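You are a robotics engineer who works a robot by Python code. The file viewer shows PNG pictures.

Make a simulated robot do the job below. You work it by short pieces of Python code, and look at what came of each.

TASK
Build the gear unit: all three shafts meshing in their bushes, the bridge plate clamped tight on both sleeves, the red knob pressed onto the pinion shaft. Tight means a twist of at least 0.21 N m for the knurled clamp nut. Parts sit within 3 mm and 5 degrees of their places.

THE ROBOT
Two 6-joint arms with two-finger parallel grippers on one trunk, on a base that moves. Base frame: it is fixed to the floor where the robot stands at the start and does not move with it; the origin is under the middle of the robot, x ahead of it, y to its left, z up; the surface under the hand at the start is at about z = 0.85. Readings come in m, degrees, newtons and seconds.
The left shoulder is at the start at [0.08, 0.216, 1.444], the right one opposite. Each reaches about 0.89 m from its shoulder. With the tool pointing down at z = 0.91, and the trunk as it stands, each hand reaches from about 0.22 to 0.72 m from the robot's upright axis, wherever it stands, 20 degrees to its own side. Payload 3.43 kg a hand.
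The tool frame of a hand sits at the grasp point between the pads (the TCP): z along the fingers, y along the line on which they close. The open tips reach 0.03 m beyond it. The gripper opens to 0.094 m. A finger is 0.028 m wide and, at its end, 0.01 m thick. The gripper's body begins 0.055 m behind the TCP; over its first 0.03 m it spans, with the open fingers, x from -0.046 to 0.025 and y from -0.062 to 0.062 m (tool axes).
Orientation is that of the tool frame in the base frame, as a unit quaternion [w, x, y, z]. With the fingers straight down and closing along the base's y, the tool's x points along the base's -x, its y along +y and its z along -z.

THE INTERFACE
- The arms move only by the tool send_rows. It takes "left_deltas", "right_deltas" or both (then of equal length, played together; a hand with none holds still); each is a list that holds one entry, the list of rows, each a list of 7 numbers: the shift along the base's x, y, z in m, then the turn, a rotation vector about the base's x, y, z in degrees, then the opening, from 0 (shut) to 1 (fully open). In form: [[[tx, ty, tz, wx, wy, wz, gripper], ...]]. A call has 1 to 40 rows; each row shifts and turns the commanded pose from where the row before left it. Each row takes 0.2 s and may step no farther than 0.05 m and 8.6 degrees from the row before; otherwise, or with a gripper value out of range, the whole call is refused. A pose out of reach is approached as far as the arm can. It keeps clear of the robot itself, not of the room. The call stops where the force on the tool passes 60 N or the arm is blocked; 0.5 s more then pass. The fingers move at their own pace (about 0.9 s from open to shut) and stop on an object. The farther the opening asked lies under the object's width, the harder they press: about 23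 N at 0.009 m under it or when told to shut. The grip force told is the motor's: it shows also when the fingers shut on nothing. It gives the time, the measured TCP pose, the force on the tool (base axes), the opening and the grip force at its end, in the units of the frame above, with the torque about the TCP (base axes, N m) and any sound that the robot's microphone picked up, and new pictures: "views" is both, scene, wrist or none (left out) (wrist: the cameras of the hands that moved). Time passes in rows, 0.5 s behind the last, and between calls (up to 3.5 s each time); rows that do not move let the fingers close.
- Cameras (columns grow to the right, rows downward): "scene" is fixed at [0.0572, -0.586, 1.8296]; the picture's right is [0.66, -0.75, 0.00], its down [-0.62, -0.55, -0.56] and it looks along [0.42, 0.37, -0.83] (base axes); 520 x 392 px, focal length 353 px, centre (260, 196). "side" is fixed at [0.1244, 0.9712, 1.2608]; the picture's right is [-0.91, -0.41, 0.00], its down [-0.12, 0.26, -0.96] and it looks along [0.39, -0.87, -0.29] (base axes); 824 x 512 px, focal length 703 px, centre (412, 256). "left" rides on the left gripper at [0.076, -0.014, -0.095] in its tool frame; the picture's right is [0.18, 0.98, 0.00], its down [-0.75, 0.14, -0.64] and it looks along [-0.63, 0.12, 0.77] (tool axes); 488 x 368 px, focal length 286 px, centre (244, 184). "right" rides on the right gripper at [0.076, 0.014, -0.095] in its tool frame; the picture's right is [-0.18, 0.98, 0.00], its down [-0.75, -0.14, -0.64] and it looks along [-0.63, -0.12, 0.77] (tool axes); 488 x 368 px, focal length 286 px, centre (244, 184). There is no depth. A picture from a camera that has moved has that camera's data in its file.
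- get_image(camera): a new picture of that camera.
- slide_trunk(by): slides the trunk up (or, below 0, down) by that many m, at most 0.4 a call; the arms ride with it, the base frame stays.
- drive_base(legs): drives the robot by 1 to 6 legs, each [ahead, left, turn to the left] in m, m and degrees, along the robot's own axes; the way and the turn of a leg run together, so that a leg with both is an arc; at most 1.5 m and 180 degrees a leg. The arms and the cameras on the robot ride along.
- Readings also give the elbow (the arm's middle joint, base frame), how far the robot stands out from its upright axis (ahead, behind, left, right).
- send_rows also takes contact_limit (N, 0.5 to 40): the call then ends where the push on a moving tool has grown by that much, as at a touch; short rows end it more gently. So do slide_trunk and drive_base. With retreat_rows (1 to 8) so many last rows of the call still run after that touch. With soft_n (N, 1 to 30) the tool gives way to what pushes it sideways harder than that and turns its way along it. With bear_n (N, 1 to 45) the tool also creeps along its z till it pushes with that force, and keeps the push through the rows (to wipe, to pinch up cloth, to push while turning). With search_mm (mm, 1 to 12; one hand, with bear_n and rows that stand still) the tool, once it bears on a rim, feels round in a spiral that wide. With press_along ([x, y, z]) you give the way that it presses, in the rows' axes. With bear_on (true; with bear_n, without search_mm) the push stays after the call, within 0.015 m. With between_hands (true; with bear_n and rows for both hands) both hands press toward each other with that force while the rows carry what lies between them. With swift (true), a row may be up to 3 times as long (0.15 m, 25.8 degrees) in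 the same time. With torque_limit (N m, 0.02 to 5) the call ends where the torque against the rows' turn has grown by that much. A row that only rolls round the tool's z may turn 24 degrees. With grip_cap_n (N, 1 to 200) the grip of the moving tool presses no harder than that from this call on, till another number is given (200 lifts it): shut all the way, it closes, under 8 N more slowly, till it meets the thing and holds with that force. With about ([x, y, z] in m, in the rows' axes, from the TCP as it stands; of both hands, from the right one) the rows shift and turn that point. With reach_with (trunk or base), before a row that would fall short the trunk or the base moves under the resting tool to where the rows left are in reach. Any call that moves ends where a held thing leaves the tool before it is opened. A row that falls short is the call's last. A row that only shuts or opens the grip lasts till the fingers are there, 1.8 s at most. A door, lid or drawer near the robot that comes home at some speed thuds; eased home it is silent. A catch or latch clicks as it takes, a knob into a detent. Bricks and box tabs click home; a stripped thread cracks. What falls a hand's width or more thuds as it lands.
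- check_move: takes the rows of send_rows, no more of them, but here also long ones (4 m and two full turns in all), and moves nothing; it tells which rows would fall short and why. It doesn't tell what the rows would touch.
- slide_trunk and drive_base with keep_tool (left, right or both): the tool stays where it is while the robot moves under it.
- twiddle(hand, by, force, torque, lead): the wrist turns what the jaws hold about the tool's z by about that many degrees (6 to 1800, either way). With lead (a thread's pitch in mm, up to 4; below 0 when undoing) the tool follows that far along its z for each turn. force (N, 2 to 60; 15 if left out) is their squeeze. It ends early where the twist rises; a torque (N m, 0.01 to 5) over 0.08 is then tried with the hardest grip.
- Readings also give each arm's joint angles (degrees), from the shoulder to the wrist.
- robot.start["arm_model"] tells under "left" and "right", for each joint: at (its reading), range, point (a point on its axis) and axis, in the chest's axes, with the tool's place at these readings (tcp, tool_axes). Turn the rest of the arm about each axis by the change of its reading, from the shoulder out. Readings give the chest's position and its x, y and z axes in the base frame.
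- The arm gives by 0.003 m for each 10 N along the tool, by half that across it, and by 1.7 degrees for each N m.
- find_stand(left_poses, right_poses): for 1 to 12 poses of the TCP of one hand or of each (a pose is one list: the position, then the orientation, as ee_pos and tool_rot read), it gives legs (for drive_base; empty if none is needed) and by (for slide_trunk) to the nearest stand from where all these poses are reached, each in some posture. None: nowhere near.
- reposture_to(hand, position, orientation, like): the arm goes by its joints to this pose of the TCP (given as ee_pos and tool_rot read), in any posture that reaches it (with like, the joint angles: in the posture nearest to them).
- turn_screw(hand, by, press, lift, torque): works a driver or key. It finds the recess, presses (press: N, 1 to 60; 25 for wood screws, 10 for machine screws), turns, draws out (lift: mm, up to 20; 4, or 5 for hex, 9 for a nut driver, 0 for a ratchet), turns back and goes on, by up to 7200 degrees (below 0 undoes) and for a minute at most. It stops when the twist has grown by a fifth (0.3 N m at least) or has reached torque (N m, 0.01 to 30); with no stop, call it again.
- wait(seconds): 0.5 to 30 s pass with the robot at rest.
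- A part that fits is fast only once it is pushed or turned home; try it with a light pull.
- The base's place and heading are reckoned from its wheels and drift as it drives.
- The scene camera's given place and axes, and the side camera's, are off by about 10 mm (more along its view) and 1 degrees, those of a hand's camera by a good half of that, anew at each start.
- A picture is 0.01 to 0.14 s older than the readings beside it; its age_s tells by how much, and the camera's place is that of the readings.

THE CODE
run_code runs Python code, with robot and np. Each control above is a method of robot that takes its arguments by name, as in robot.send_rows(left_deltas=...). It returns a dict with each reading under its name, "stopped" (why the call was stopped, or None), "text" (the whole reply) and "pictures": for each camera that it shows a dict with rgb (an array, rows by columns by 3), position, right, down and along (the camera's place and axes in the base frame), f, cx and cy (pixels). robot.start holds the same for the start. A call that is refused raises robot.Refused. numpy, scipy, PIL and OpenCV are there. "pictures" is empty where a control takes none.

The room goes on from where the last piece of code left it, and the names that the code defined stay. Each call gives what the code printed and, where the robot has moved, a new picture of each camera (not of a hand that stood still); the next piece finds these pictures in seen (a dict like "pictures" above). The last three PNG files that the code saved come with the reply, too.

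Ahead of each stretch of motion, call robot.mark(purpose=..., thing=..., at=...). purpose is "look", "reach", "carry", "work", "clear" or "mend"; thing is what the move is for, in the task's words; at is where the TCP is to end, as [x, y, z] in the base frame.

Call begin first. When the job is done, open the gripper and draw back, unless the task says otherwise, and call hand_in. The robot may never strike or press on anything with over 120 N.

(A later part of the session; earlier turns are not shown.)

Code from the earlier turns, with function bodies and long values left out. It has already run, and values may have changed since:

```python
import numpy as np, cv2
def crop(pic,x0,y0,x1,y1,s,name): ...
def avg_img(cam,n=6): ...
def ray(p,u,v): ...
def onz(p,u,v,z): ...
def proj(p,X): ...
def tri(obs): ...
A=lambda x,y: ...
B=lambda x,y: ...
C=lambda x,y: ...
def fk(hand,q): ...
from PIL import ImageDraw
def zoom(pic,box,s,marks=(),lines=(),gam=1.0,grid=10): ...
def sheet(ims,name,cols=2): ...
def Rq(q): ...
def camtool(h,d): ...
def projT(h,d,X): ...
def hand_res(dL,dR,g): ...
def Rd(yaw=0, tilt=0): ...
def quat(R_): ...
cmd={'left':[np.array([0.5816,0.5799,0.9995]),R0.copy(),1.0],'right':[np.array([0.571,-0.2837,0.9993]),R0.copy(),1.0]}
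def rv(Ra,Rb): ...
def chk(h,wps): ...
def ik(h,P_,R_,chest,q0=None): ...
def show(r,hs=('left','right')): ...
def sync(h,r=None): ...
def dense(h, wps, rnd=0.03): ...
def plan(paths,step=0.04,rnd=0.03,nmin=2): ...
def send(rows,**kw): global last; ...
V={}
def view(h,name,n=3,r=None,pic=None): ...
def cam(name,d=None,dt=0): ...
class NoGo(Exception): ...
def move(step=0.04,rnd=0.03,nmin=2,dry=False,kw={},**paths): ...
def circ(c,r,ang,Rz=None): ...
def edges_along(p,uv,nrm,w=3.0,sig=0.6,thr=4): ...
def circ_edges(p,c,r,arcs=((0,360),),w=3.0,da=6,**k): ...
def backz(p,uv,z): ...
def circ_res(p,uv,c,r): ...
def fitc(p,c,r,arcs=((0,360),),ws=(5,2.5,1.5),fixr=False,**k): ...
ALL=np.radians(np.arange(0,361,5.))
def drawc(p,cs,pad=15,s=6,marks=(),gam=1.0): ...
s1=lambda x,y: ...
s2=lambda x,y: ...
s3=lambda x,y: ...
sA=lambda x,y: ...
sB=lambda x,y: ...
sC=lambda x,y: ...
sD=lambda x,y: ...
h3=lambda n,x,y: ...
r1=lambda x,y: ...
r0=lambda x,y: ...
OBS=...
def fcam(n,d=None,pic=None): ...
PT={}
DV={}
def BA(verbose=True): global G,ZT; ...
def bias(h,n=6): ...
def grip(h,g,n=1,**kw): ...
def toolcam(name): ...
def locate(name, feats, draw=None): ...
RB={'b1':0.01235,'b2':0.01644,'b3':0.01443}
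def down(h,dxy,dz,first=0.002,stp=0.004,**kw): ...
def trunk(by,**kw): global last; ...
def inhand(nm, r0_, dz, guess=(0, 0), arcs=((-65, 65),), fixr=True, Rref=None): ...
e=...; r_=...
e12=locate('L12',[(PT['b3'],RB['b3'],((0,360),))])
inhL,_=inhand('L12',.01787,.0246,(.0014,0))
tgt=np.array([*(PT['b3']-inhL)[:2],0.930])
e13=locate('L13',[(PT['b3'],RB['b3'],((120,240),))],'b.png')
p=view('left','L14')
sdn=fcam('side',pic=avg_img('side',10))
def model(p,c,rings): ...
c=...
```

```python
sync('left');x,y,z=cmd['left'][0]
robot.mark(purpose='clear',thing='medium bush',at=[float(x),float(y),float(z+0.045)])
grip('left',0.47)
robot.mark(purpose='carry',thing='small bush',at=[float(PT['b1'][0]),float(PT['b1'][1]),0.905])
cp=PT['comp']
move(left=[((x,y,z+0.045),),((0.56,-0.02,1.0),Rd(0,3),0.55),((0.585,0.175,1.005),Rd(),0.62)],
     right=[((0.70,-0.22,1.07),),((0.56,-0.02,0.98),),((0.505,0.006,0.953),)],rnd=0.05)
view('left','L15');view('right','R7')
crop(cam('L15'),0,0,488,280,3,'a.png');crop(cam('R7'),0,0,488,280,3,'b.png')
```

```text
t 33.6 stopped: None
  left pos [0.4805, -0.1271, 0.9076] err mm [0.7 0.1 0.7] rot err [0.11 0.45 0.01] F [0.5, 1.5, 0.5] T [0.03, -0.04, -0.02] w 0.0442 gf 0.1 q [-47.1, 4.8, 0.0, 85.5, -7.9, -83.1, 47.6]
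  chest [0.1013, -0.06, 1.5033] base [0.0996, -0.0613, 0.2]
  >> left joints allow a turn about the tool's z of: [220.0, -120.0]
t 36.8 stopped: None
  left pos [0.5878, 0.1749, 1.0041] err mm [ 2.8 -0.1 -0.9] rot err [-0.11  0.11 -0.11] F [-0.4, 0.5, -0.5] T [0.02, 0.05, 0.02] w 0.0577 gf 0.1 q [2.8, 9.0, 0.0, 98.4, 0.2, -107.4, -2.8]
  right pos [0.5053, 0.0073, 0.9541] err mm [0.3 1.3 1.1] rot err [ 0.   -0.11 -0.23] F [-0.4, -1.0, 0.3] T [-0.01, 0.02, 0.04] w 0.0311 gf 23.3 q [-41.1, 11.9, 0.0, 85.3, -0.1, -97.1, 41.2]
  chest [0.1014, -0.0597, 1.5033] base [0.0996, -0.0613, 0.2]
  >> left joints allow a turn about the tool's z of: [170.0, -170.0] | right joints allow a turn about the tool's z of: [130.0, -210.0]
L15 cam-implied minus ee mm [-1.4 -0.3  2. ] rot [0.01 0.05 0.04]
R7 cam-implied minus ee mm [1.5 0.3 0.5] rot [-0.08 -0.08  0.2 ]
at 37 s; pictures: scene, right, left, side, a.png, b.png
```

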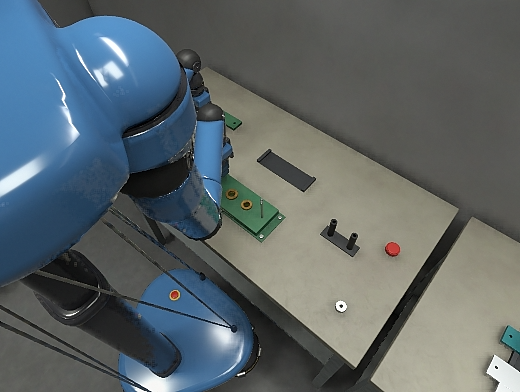

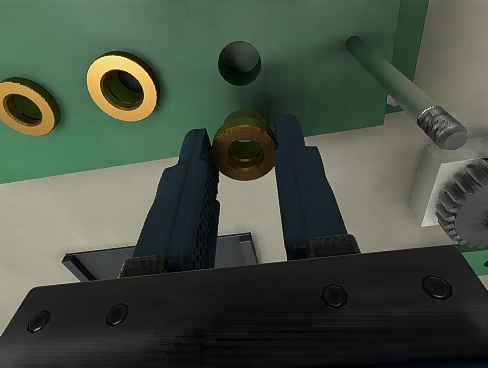

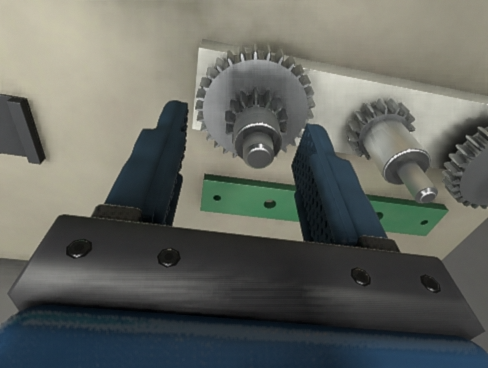

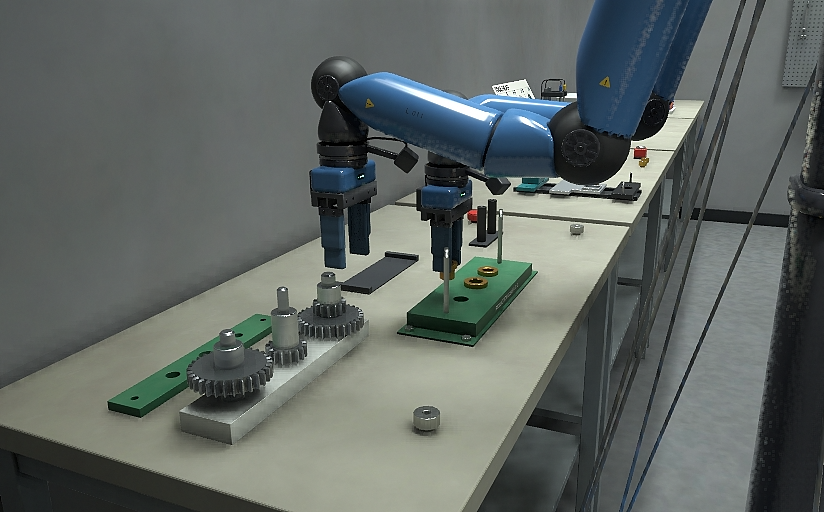

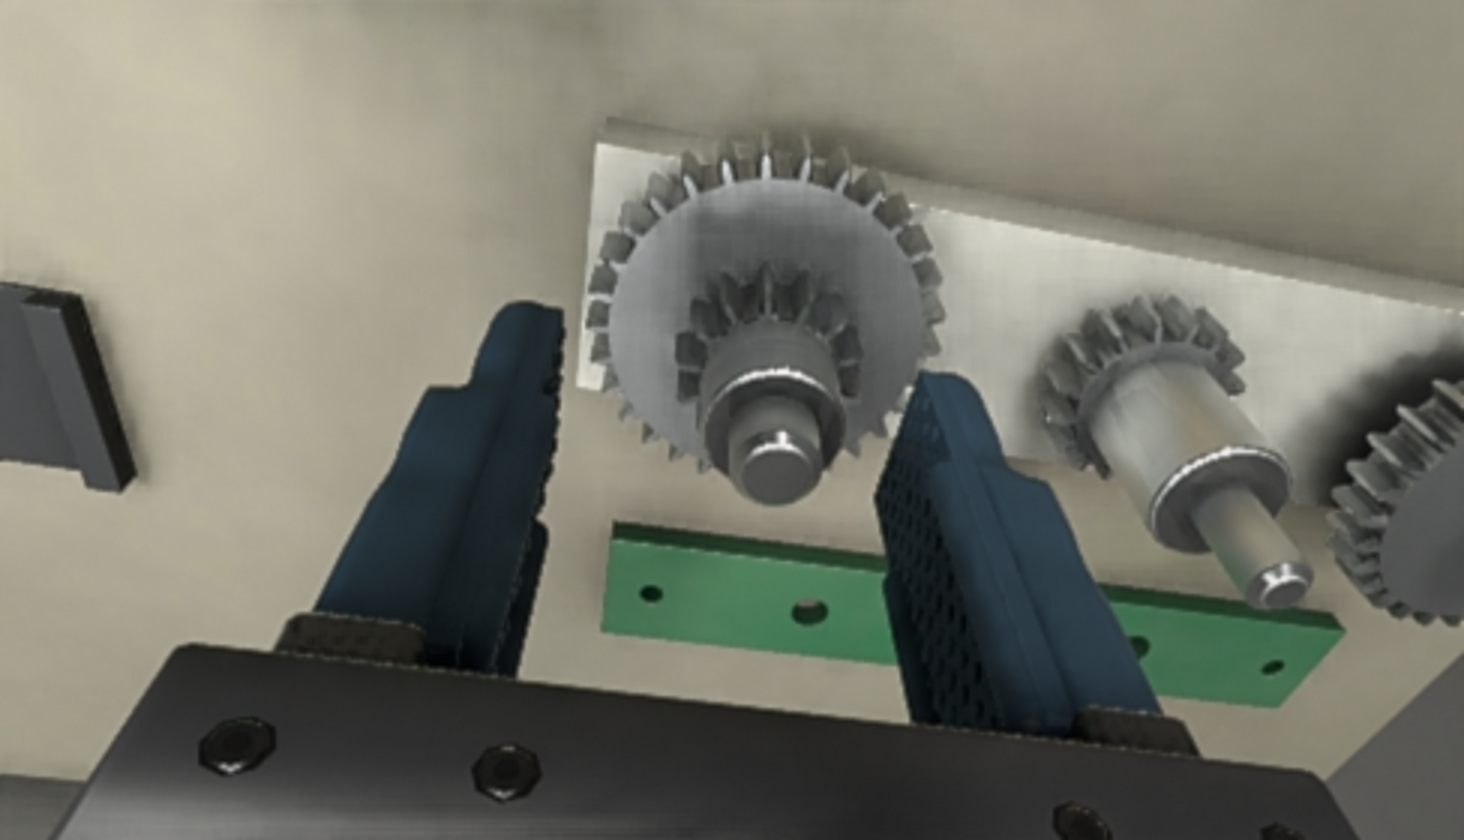

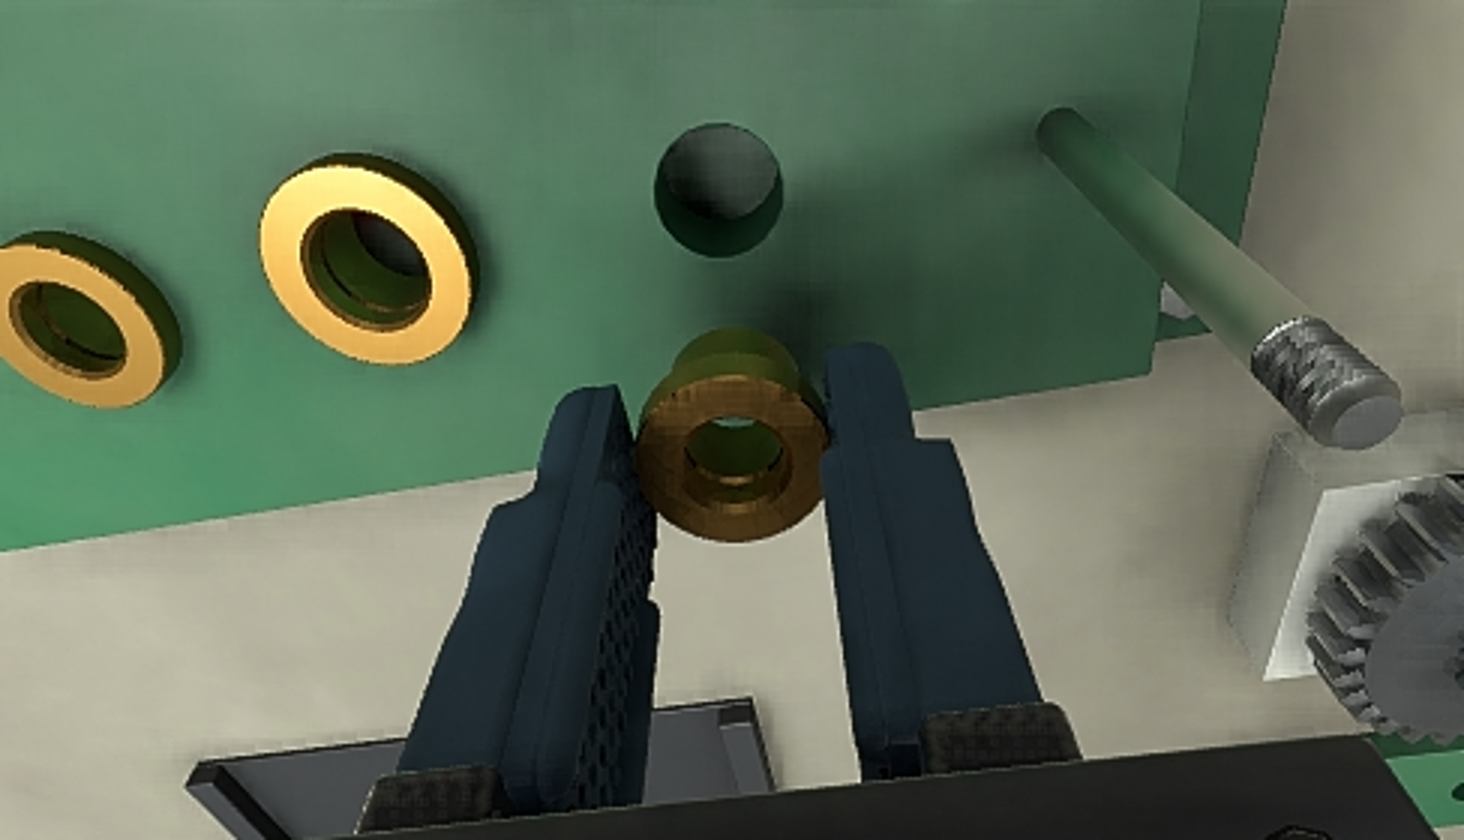

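```python
p=cam('R7');c,r_,uv,e=fitc(p,PT['b1'],RB['b1']);print('b1',c,r_,e);OBS['b1'].append(('R7',*proj(p,c),0.15))
OBS['stud1top'].append(h3('R7',1366,421));OBS['baseFL'].append(h3('R7',1152,374));OBS['rackNR'].append(h3('R7',1323,491));OBS['trayA'].append(h3('R7',185,784));OBS['T_trayC'].append(h3('R7',198,762))
OBS['rackFR']=[h3('R7',1264,681),h3('L15',577,388)]
OBS['rackNR'].append(h3('L15',596,142));OBS['T_rackNR'].append(h3('L15',608,117))
OBS['h5'].append(h3('L15',651,593));OBS['h4'].append(h3('L15',809,611));OBS['h1'].append(h3('L15',1273,667));OBS['plNL'].append(h3('L15',1345,630));OBS['plFL'].append(h3('L15',1280,707))
OBS['plNR']=[h3('L15',611,538),s1(760,345)];OBS['plFR']=[h3('L15',602,632),s1(819,296),sA(662,337)]
p=cam('L15');ims=[]
for k,r0_,ra in(('comp',.0082,.010),('pinion',.0052,.007)):
    c0=onz(p,*({'comp':(778/3,470/3),'pinion':(1279/3,589/3)}[k]),PT[k][2]);c,r_,uv,e=fitc(p,c0,r0_,ws=(2,1.5));print(k,c,r_,e)
    OBS[k]=[(o[0],o[1],o[2],0.8) for o in OBS[k]]+[('L15',*proj(p,c),0.3)]
    ims.append(drawc(p,[(c,r_),([c[0],c[1],0.940],0.016)],s=8,marks=uv))
sheet(ims,'a.png')
BA(False)
for n in('b1','b2','b3','stud1top','stud2top','comp','pinion','wheel','h1','h2','h3','h4','h5','plNL','plFL','plNR','plFR'):print(n,PT[n])
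```

```text
b1 [0.4821 0.0085 0.8743] 0.012520733631530657 0.17396764962771974
comp [0.6113 0.19   0.9563] 0.008280237460651927 0.44674427395641125
pinion [0.6123 0.3001 0.9709] 0.005356566295437027 0.24562342169916282
cost 62.43188848218118 212 [('bushS2', 'R0', array([0.3, 1.3])), ('T_rackNL', 'L3', array([-0.,  1.])), ('finger', 'L2', array([1.3, 0.1])), ('finger', 'L0', array([ 1. , -0.2]))]
zt 0.8501913851457195 0.0005814930962478983 odo [ 0.0016 -0.0013  0.0002]
left [ 1.  -2.2 -4.4] [-0.75 -0.49 -0.18]
right [0.6 0.4 4.1] [ 0.37 -0.16 -0.2 ]
side [-0.5 11.5  3.9] [ 0.54 -0.53 -0.03]
scene [-0.7  4.9  3.1] [ 1.13  0.56 -0.31]
{'L0': [-0.1, -0.0, 0.1], 'L1': [-0.4, -0.5, -0.1], 'L12': [0.1, -0.6, 0.1], 'L15': [0.5, 0.1, -0.2], 'L2': [0.8, 0.1, 0.3], 'L3': [-0.3, 0.8, 0.0], 'L5': [0.1, -0.0, -0.4], 'L6': [-0.0, 1.0, -0.2], 'L7': [-0.2, -0.0, 0.5], 'L8': [-0.6, 0.4, -0.0], 'L9': [0.4, -0.4, 0.1], 'R0': [0.3, -0.1, 0.2], 'R1': [0.9, 0.0, 0.1], 'R2': [-0.2, -0.1, -0.0], 'R3': [-1.0, -0.0, -0.1], 'R7': [-0.4, -0.4, -0.3]}
b1 [0.4817 0.0082 0.8743]
b2 [ 0.4815 -0.0611  0.8742]
b3 [ 0.4816 -0.1274  0.8741]
stud1top [0.4813 0.0716 0.9753]
stud2top [ 0.4824 -0.1947  0.9745]
comp [0.6113 0.1899 0.9569]
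pinion [0.6118 0.2985 0.972 ]
wheel [0.6103 0.4093 0.9574]
h1 [0.7351 0.4366 0.862 ]
h2 [0.7361 0.3706 0.8615]
h3 [0.7386 0.3055 0.8631]
h4 [0.7385 0.2356 0.8615]
h5 [0.7397 0.1731 0.8617]
plNL [0.7104 0.4536 0.861 ]
plFL [0.7587 0.4548 0.862 ]
plNR [0.7166 0.1552 0.8594]
plFR [0.7659 0.1564 0.8601]
at 37 s; pictures: a.png
```

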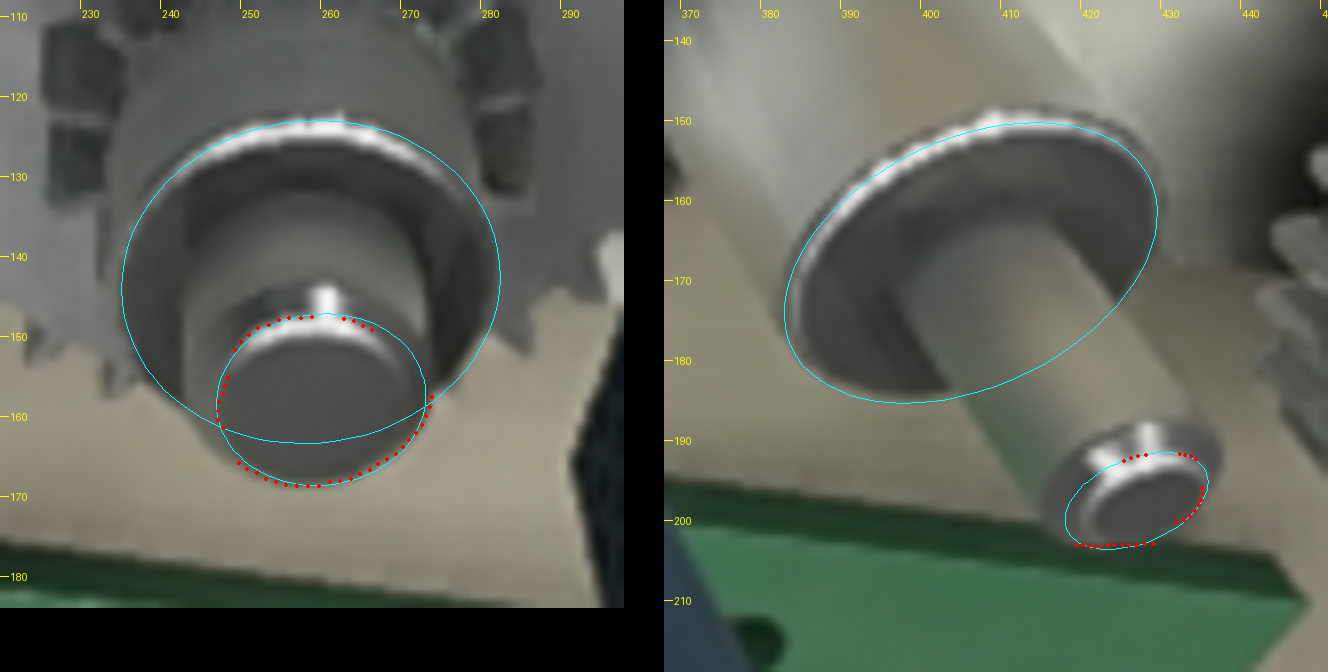

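```python
e=locate('R7',[(PT['b1'],RB['b1'],((0,360),))]);cmd['right'][0]=e.copy()
inhR,_=inhand('R7',.01589,.0225)
cmd['left'][0]=V['L15']['t']+DV['L15']
tR=np.array([*(PT['b1']-inhR)[:2],0.928]);tL=np.array([*PT['comp'][:2],0.9505])
robot.mark(purpose='carry',thing='small bush',at=[float(PT['b1'][0]),float(PT['b1'][1]),0.905])
move(left=[(tL+[0,0,0.04],),(tL,None,0.56)],right=[(tR+[0.002,0,0.008],),(tR,)],step=0.02,rnd=0.015)
view('right','R8');view('left','L16')
e8=locate('R8',[(PT['b1'],RB['b1'],((120,240),)),(PT['b2']+[0,0,0.008],0.0198,((-120,60),))],'b.png')
print('bush minus bore',(e8+inhR-PT['b1'])*1e3)
p=cam('L16');c=PT['comp']
drawc(p,[([c[0],c[1],0.940],0.016),(c,0.0083),([c[0],c[1],0.897],0.048)],s=5).save('a.png')
```

```text
located R7 shift [ 0.06 -0.48 -1.71] rms 0.12 [60] tool at [0.5061 0.007  0.9526] minus cmd [ 1.11  0.98 -0.37]
R7 in hand mm [ -0.18  -0.13 -22.5 ] r 15.89 e 0.15 19
t 38.3 stopped: None
  left pos [0.6111, 0.1903, 0.9497] err mm [-0.2  0.4 -0.8] rot err [ 0.    0.23 -0.11] F [0.2, -0.3, -0.1] T [-0.02, 0.01, 0.02] w 0.0531 gf 0.1 q [4.5, 12.0, 0.0, 84.5, 0.0, -96.6, -4.6]
  right pos [0.4807, 0.0085, 0.9284] err mm [-1.1  0.2  0.4] rot err [ 0.   -0.23 -0.11] F [-0.5, 0.0, -1.0] T [0.0, -0.01, 0.04] w 0.0311 gf 22.8 q [-43.6, 9.0, 0.0, 84.5, -0.1, -93.3, 43.7]
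  chest [0.1012, -0.0595, 1.5033] base [0.0996, -0.0613, 0.2]
  >> left joints allow a turn about the tool's z of: [160.0, -170.0] | right joints allow a turn about the tool's z of: [120.0, -210.0]
R8 cam-implied minus ee mm [ 0.4  0.6 -0.2] rot [-0.02  0.07  0.11]
L16 cam-implied minus ee mm [-1.2 -0.9  0.3] rot [ 0.02 -0.1  -0.  ]
located R8 shift [-1.03  0.13 -0.63] rms 0.2 [20, 30] tool at [0.4798 0.0089 0.9277] minus cmd [-1.99  0.58 -0.32]
bush minus bore [-1.9891  0.5795 30.8883]
at 38 s; pictures: scene, right, left, side, b.png, a.png
```

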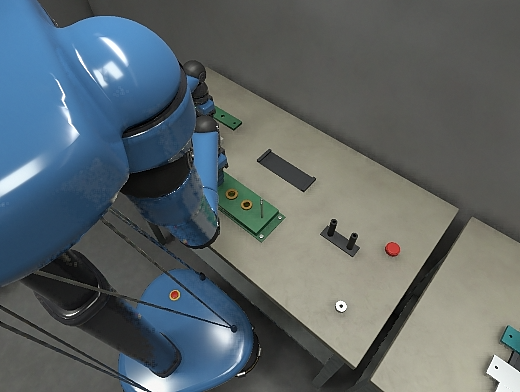

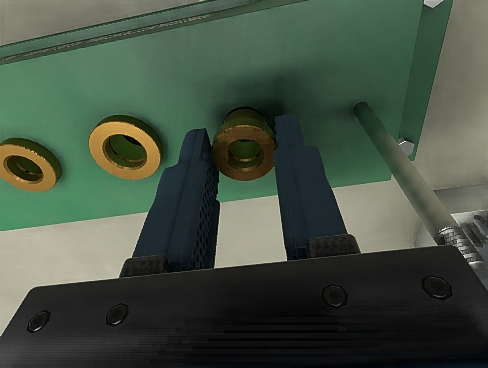

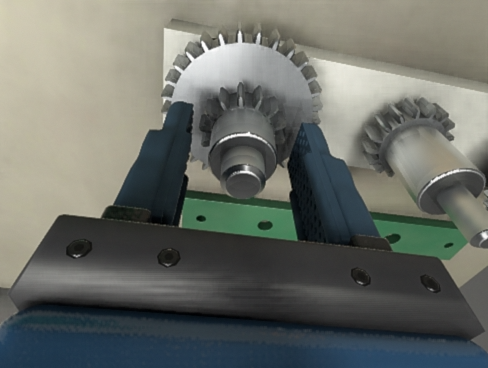

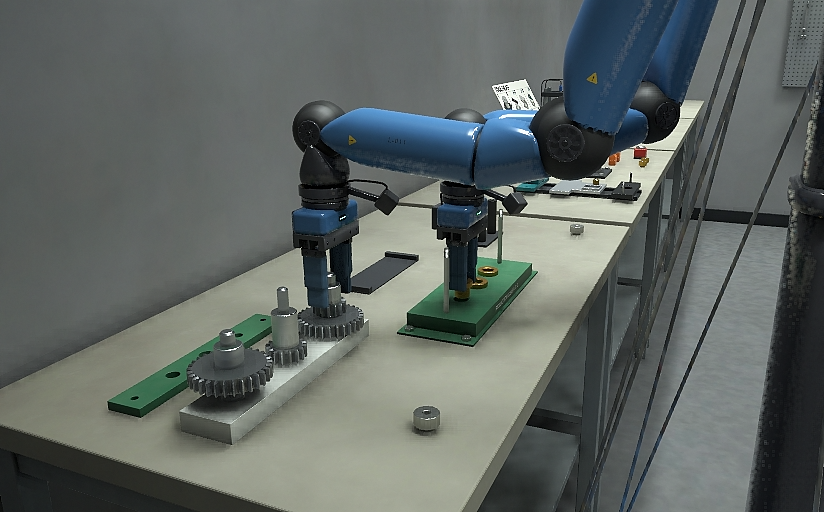

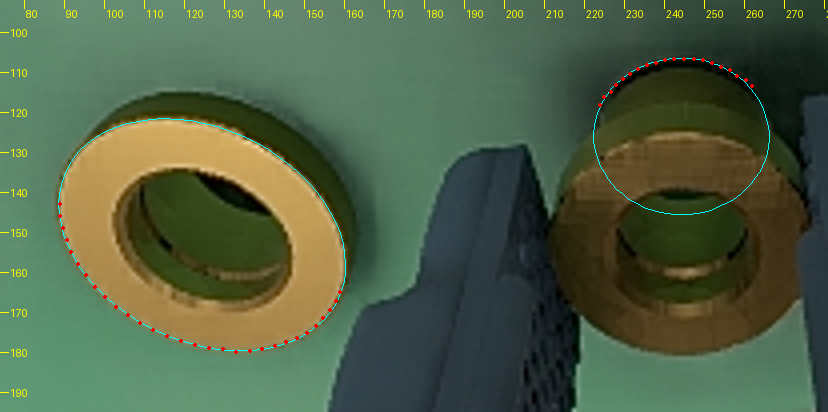

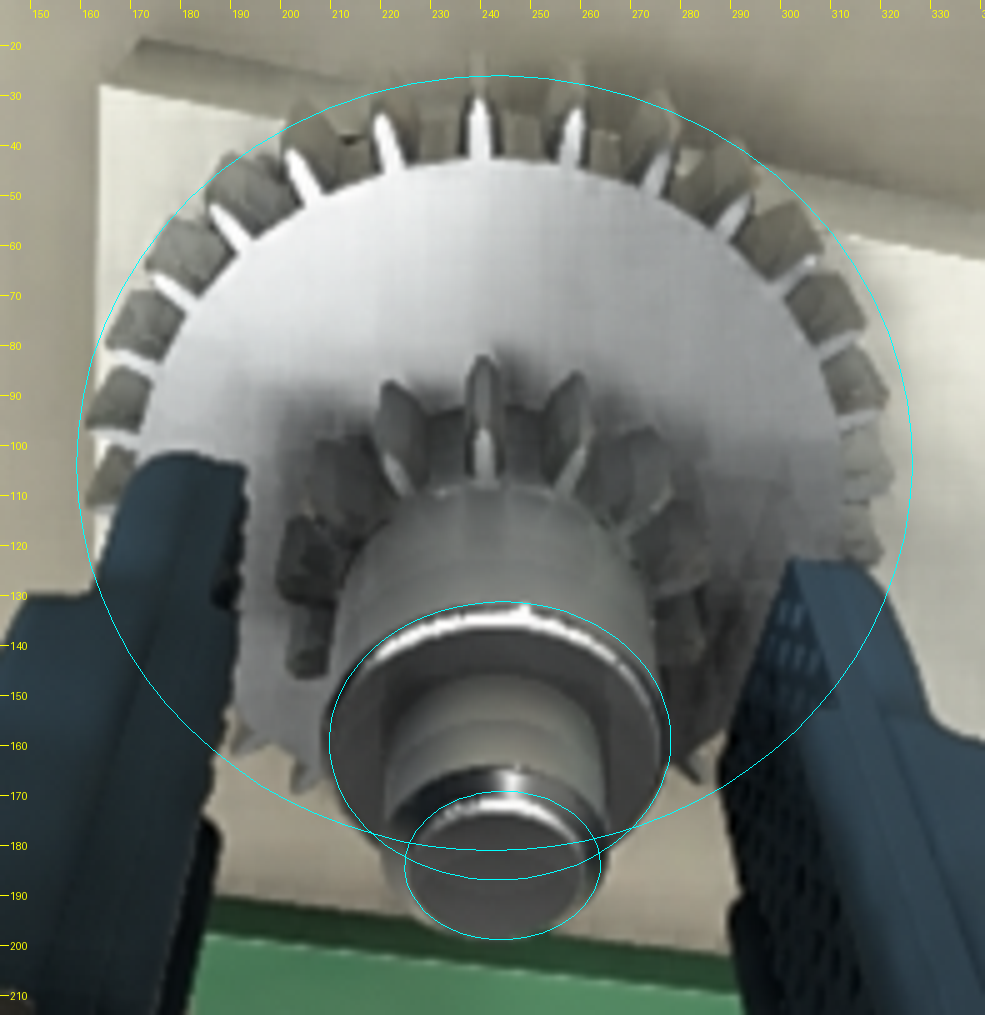

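```python
r=down('right',(0.0015,-0.0005),0.0255,contact_limit=8)
p=view('right','R9');crop(p,0,40,488,280,3,'a.png')
```

```text
t 39.9 stopped: None
  right pos [0.4821, 0.0083, 0.9062] err mm [-1.2  0.5  3.7] rot err [ 0.   -0.23 -0.11] F [0.7, 0.6, 6.1] T [-0.12, 0.08, 0.02] w 0.0311 gf 23.0 q [-43.3, 9.6, 0.0, 79.7, -0.1, -89.1, 43.4]
  chest [0.0995, -0.0608, 1.5033] base [0.0996, -0.0613, 0.2]
  >> right joints allow a turn about the tool's z of: [120.0, -210.0]
R9 cam-implied minus ee mm [-0.2  0.5  0. ] rot [-0.01  0.07 -0.01]
at 40 s; pictures: scene, right, side, a.png
```

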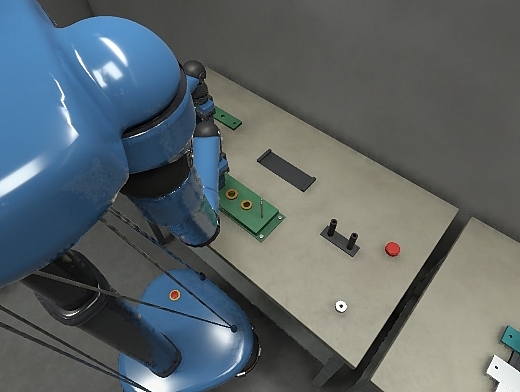

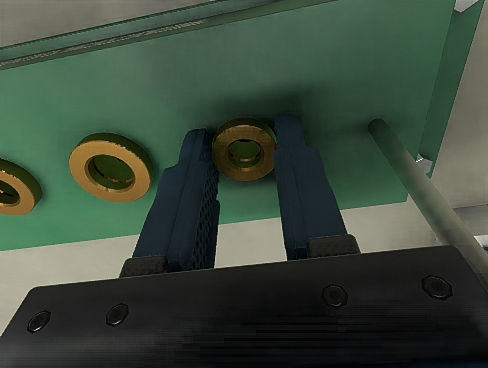

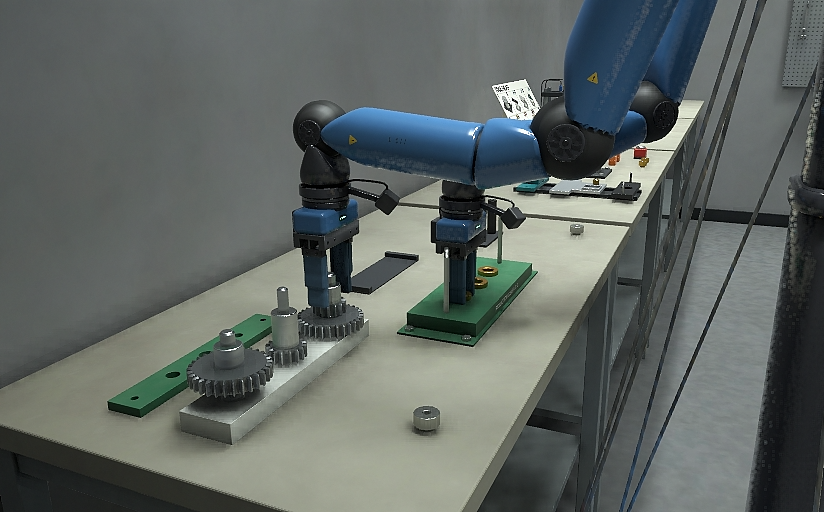

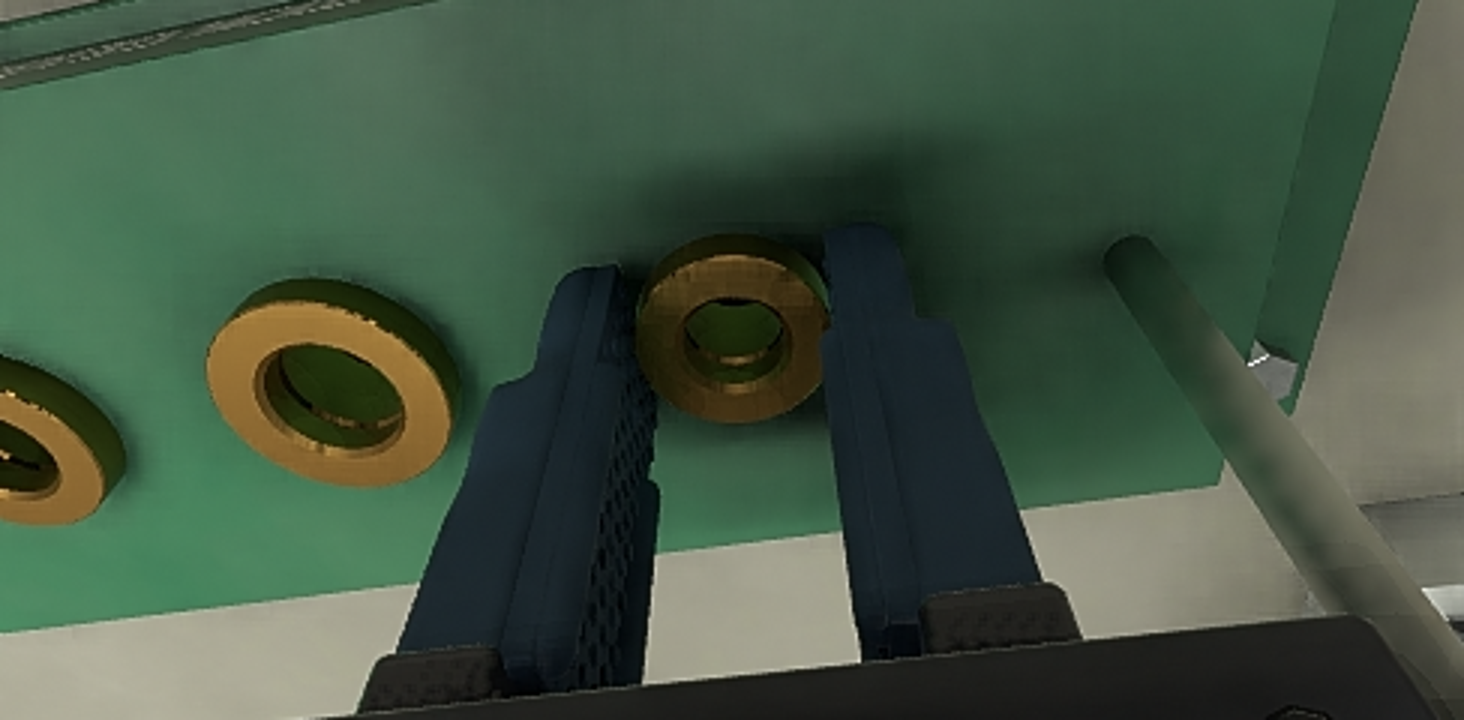

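```python
robot.mark(purpose='reach',thing='middle (two-gear) shaft',at=list(map(float,cmd['left'][0])))
send({'left':[[0,0,0,0,0,0,0.0]],'right':[[0,0,0,0,0,0,0.44]]})
view('left','L17')
sync('right');x,y,z=cmd['right'][0];lx,ly,lz=cmd['left'][0]
robot.mark(purpose='carry',thing='middle (two-gear) shaft',at=[float(PT['b2'][0]),float(PT['b2'][1]),0.957])
move(right=[((x,y,0.955),),((0.55,-0.12,0.99),),((0.565,-0.25,1.0),),((0.57,-0.375,0.995),None,0.44)],left=[((lx,ly,lz+0.048),)],rnd=0.04)
view('left','L18');view('right','R10')
crop(cam('L18'),60,0,440,260,3.5,'a.png');crop(cam('R10'),0,0,488,280,3,'b.png')
sdn=fcam('side',pic=avg_img('side',6));zoom(sdn,(280,220,380,350),8,gam=.8).save('c.png')
```

```text
t 42.1 stopped: None
  left pos [0.6097, 0.1891, 0.9494] err mm [-1.6 -0.8 -1.1] rot err [ 0.    0.11 -0.11] F [-0.3, -0.9, 1.6] T [0.04, 0.05, 0.02] w 0.0328 gf 23.1 q [4.5, 12.0, 0.0, 84.4, 0.0, -96.6, -4.6]
  right pos [0.4822, 0.0083, 0.9062] err mm [-1.1  0.5  3.7] rot err [ 0.   -0.11 -0.11] F [-1.0, -0.5, 0.7] T [0.01, 0.0, 0.0] w 0.0412 gf 0.1 q [-43.3, 9.6, 0.0, 79.7, -0.1, -89.2, 43.4]
  chest [0.1, -0.0609, 1.5031] base [0.0996, -0.0613, 0.2]
  >> left joints allow a turn about the tool's z of: [160.0, -170.0] | right joints allow a turn about the tool's z of: [120.0, -210.0]
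L17 cam-implied minus ee mm [ 1.4 -0.3  1.5] rot [-0.06  0.02 -0.06]
t 46.0 stopped: None
  right pos [0.5686, -0.3783, 0.9939] err mm [-1.4 -3.3 -1.1] rot err [ 0.    0.   -0.11] F [0.5, 0.6, 0.1] T [-0.01, -0.01, 0.03] w 0.0412 gf 0.0 q [14.7, 7.6, 0.0, 98.1, 0.0, -105.5, -14.6]
  left pos [0.6091, 0.189, 0.9962] err mm [-2.2 -0.9 -2.3] rot err [-0.11  0.34 -0.11] F [-0.2, 0.0, -13.1] T [-0.02, -0.01, 0.0] w 0.0328 gf 22.8 q [4.5, 12.4, 0.0, 92.5, 0.0, -105.1, -4.6]
  chest [0.1025, -0.0589, 1.5034] base [0.0996, -0.0613, 0.2]
  >> left joints allow a turn about the tool's z of: [160.0, -170.0] | right joints allow a turn about the tool's z of: [180.0, -150.0]
L18 cam-implied minus ee mm [ 0.7 -0.5  1.4] rot [ 0.07 -0.02 -0.13]
R10 cam-implied minus ee mm [-0.9  2.6  0.1] rot [-0.11 -0.03  0.15]
at 46 s; pictures: scene, right, left, side, a.png, b.png, c.png
```

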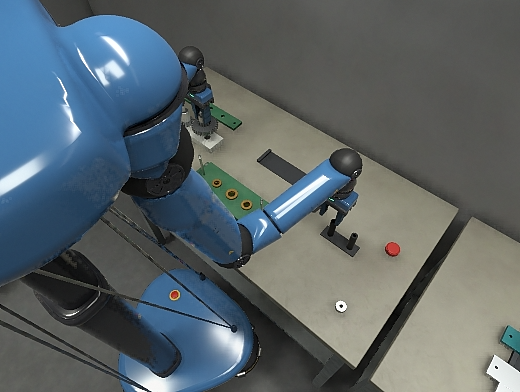

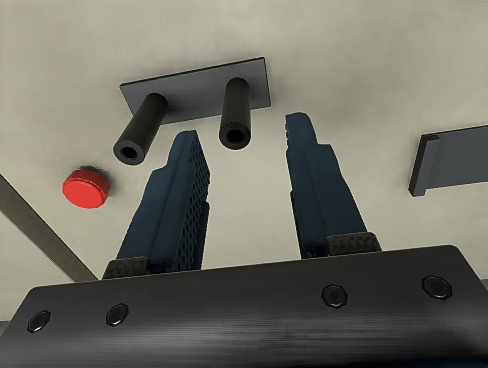

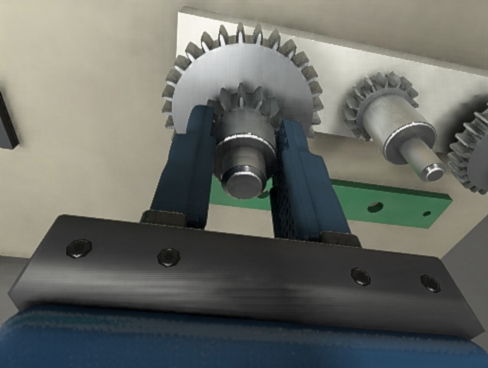

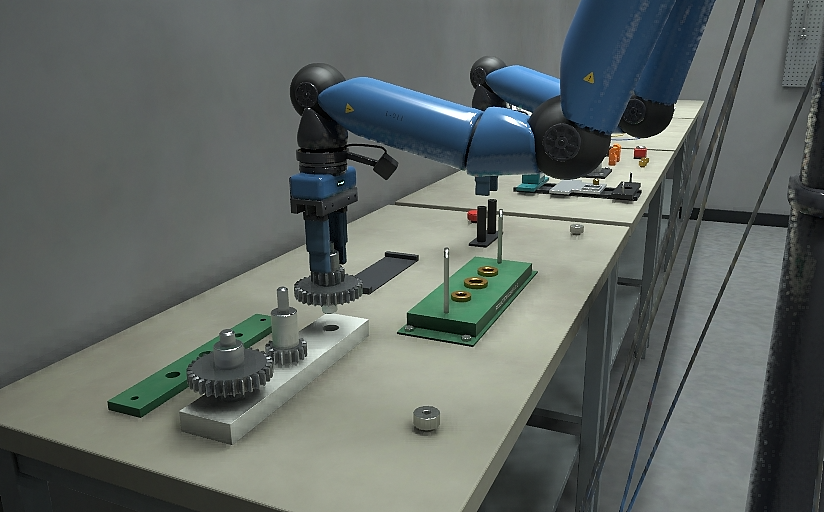

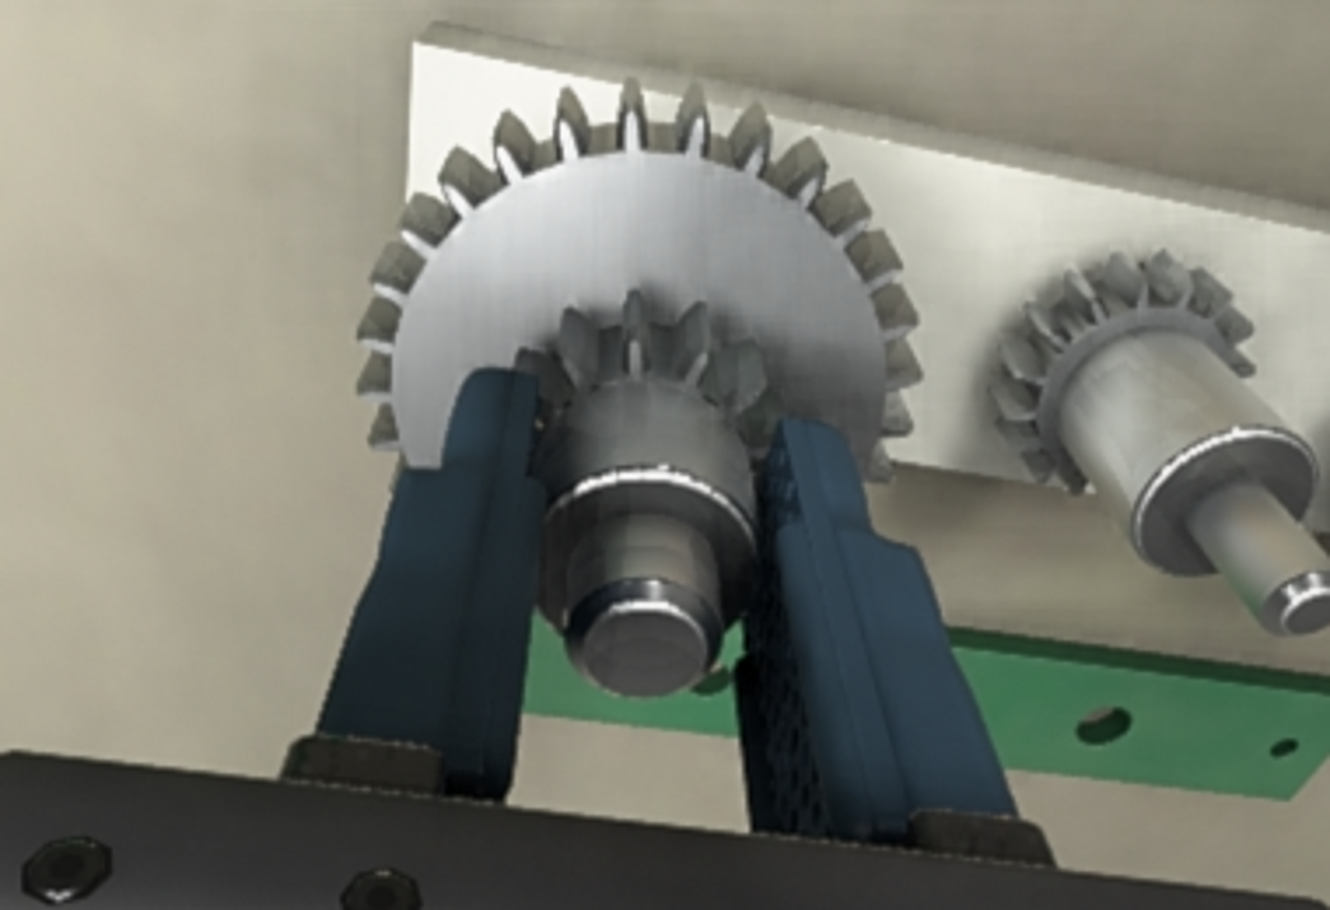

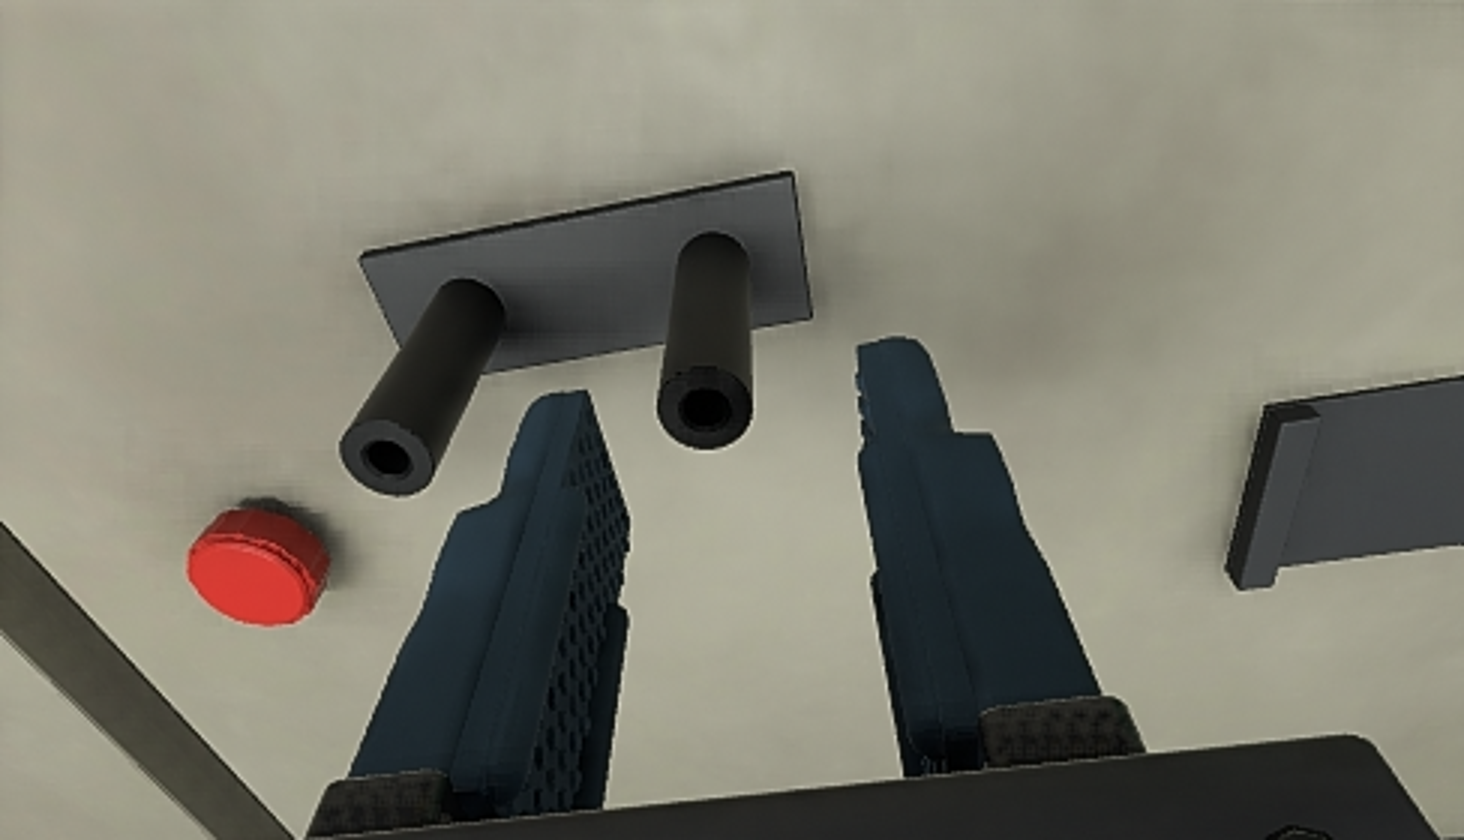

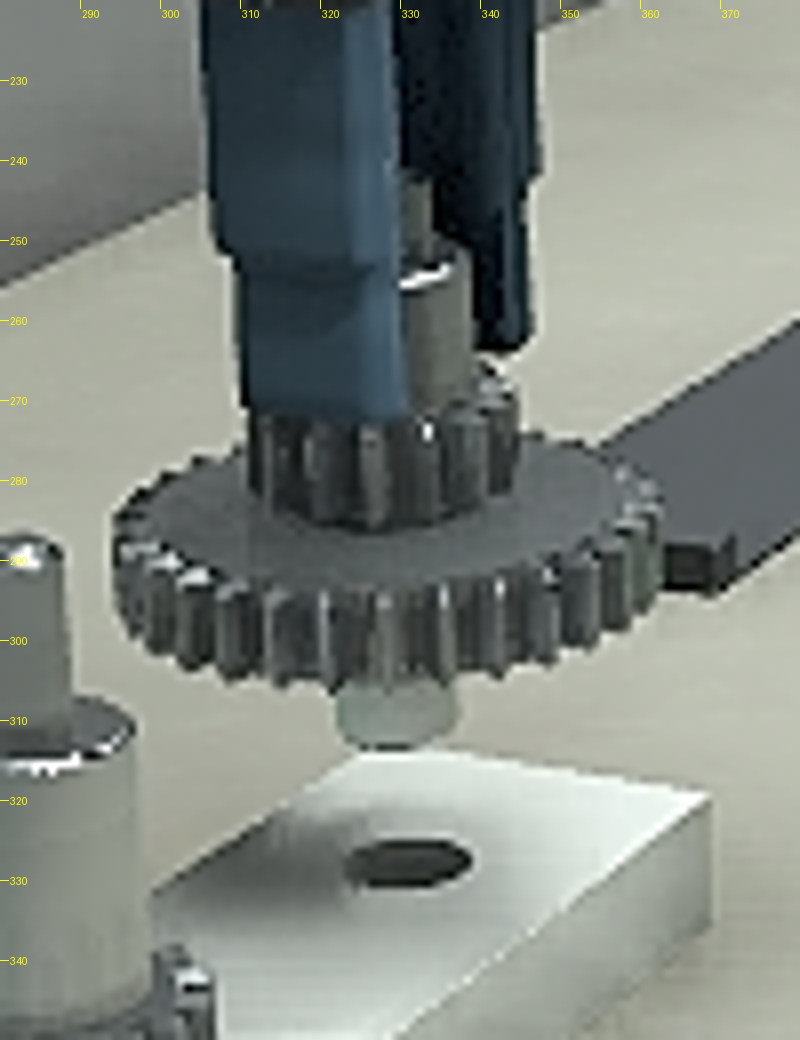

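```python
p=cam('L16');t=V['L16']['t']
for z in(0.894,0.896,0.898):
    c,r_,uv,e=fitc(p,[*PT['comp'][:2],z],0.0405,arcs=((100,270),),da=2,ws=(3,2,1.5));print(z,c,r_,e,(c-t)*1e3)
c,r_,uv,e=fitc(p,[*PT['comp'][:2],0.9545],0.010,arcs=((-80,80),),ws=(3,2,1.5));print('top',c,r_,e,(c-t)*1e3)
for nm in('L17','L18'):
    inhand(nm,0.0405,t[2]-0.896,arcs=((100,270),),fixr=False);inhand(nm,r_,t[2]-0.9545,arcs=((-80,80),))
cmd['left'][0]=V['L18']['t'].copy()
b2=PT['b2']
move(left=[((0.58,0.06,1.0),),((0.535,-0.05,1.0),),((b2[0],b2[1],0.990),)],step=0.035,rnd=0.05)
p=view('left','L19');crop(p,0,0,488,280,3,'a.png')
sdn=fcam('side',pic=avg_img('side',6));zoom(sdn,(430,200,530,310),9,gam=.8,lines=[proj(sdn,[b2,b2+[0,0,.1]])]).save('c.png')
```

```text
0.894 [0.6133 0.1897 0.894 ] 0.041826883996145 0.196391748962415 [  2.8393  -0.156  -55.8673]
0.896 [0.6123 0.1895 0.896 ] 0.04130283370630943 0.19408492112801423 [  1.8376  -0.3534 -53.8673]
0.898 [0.6113 0.1893 0.898 ] 0.04075203505463233 0.19643919724679673 [  0.7917  -0.5664 -51.8673]
top [0.6125 0.1893 0.9545] 0.009715391121922563 0.2028846606108865 [ 2.0219 -0.4971  4.6327]
L17 in hand mm [  1.93  -0.01 -53.87] r 41.22 e 0.17 27
L17 in hand mm [2.43 0.01 4.63] r 9.72 e 0.2 25
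L18 in hand mm [  1.64  -0.09 -53.87] r 41.16 e 0.17 29
L18 in hand mm [ 1.86 -0.03  4.63] r 9.72 e 0.31 20
t 48.6 stopped: None
  left pos [0.4811, -0.061, 0.9924] err mm [-0.4  0.1  2.4] rot err [ 0.    0.23 -0.11] F [0.5, 1.2, -12.6] T [-0.03, 0.02, -0.03] w 0.0328 gf 22.8 q [-35.6, 2.9, 0.0, 103.6, 0.1, -106.6, 35.6]
  chest [0.102, -0.0609, 1.5035] base [0.0995, -0.0612, 0.2]
  >> left joints allow a turn about the tool's z of: [200.0, -130.0]
L19 cam-implied minus ee mm [-0.1  0.5  0.1] rot [0.   0.02 0.  ]
at 49 s; pictures: scene, left, side, a.png, c.png
```

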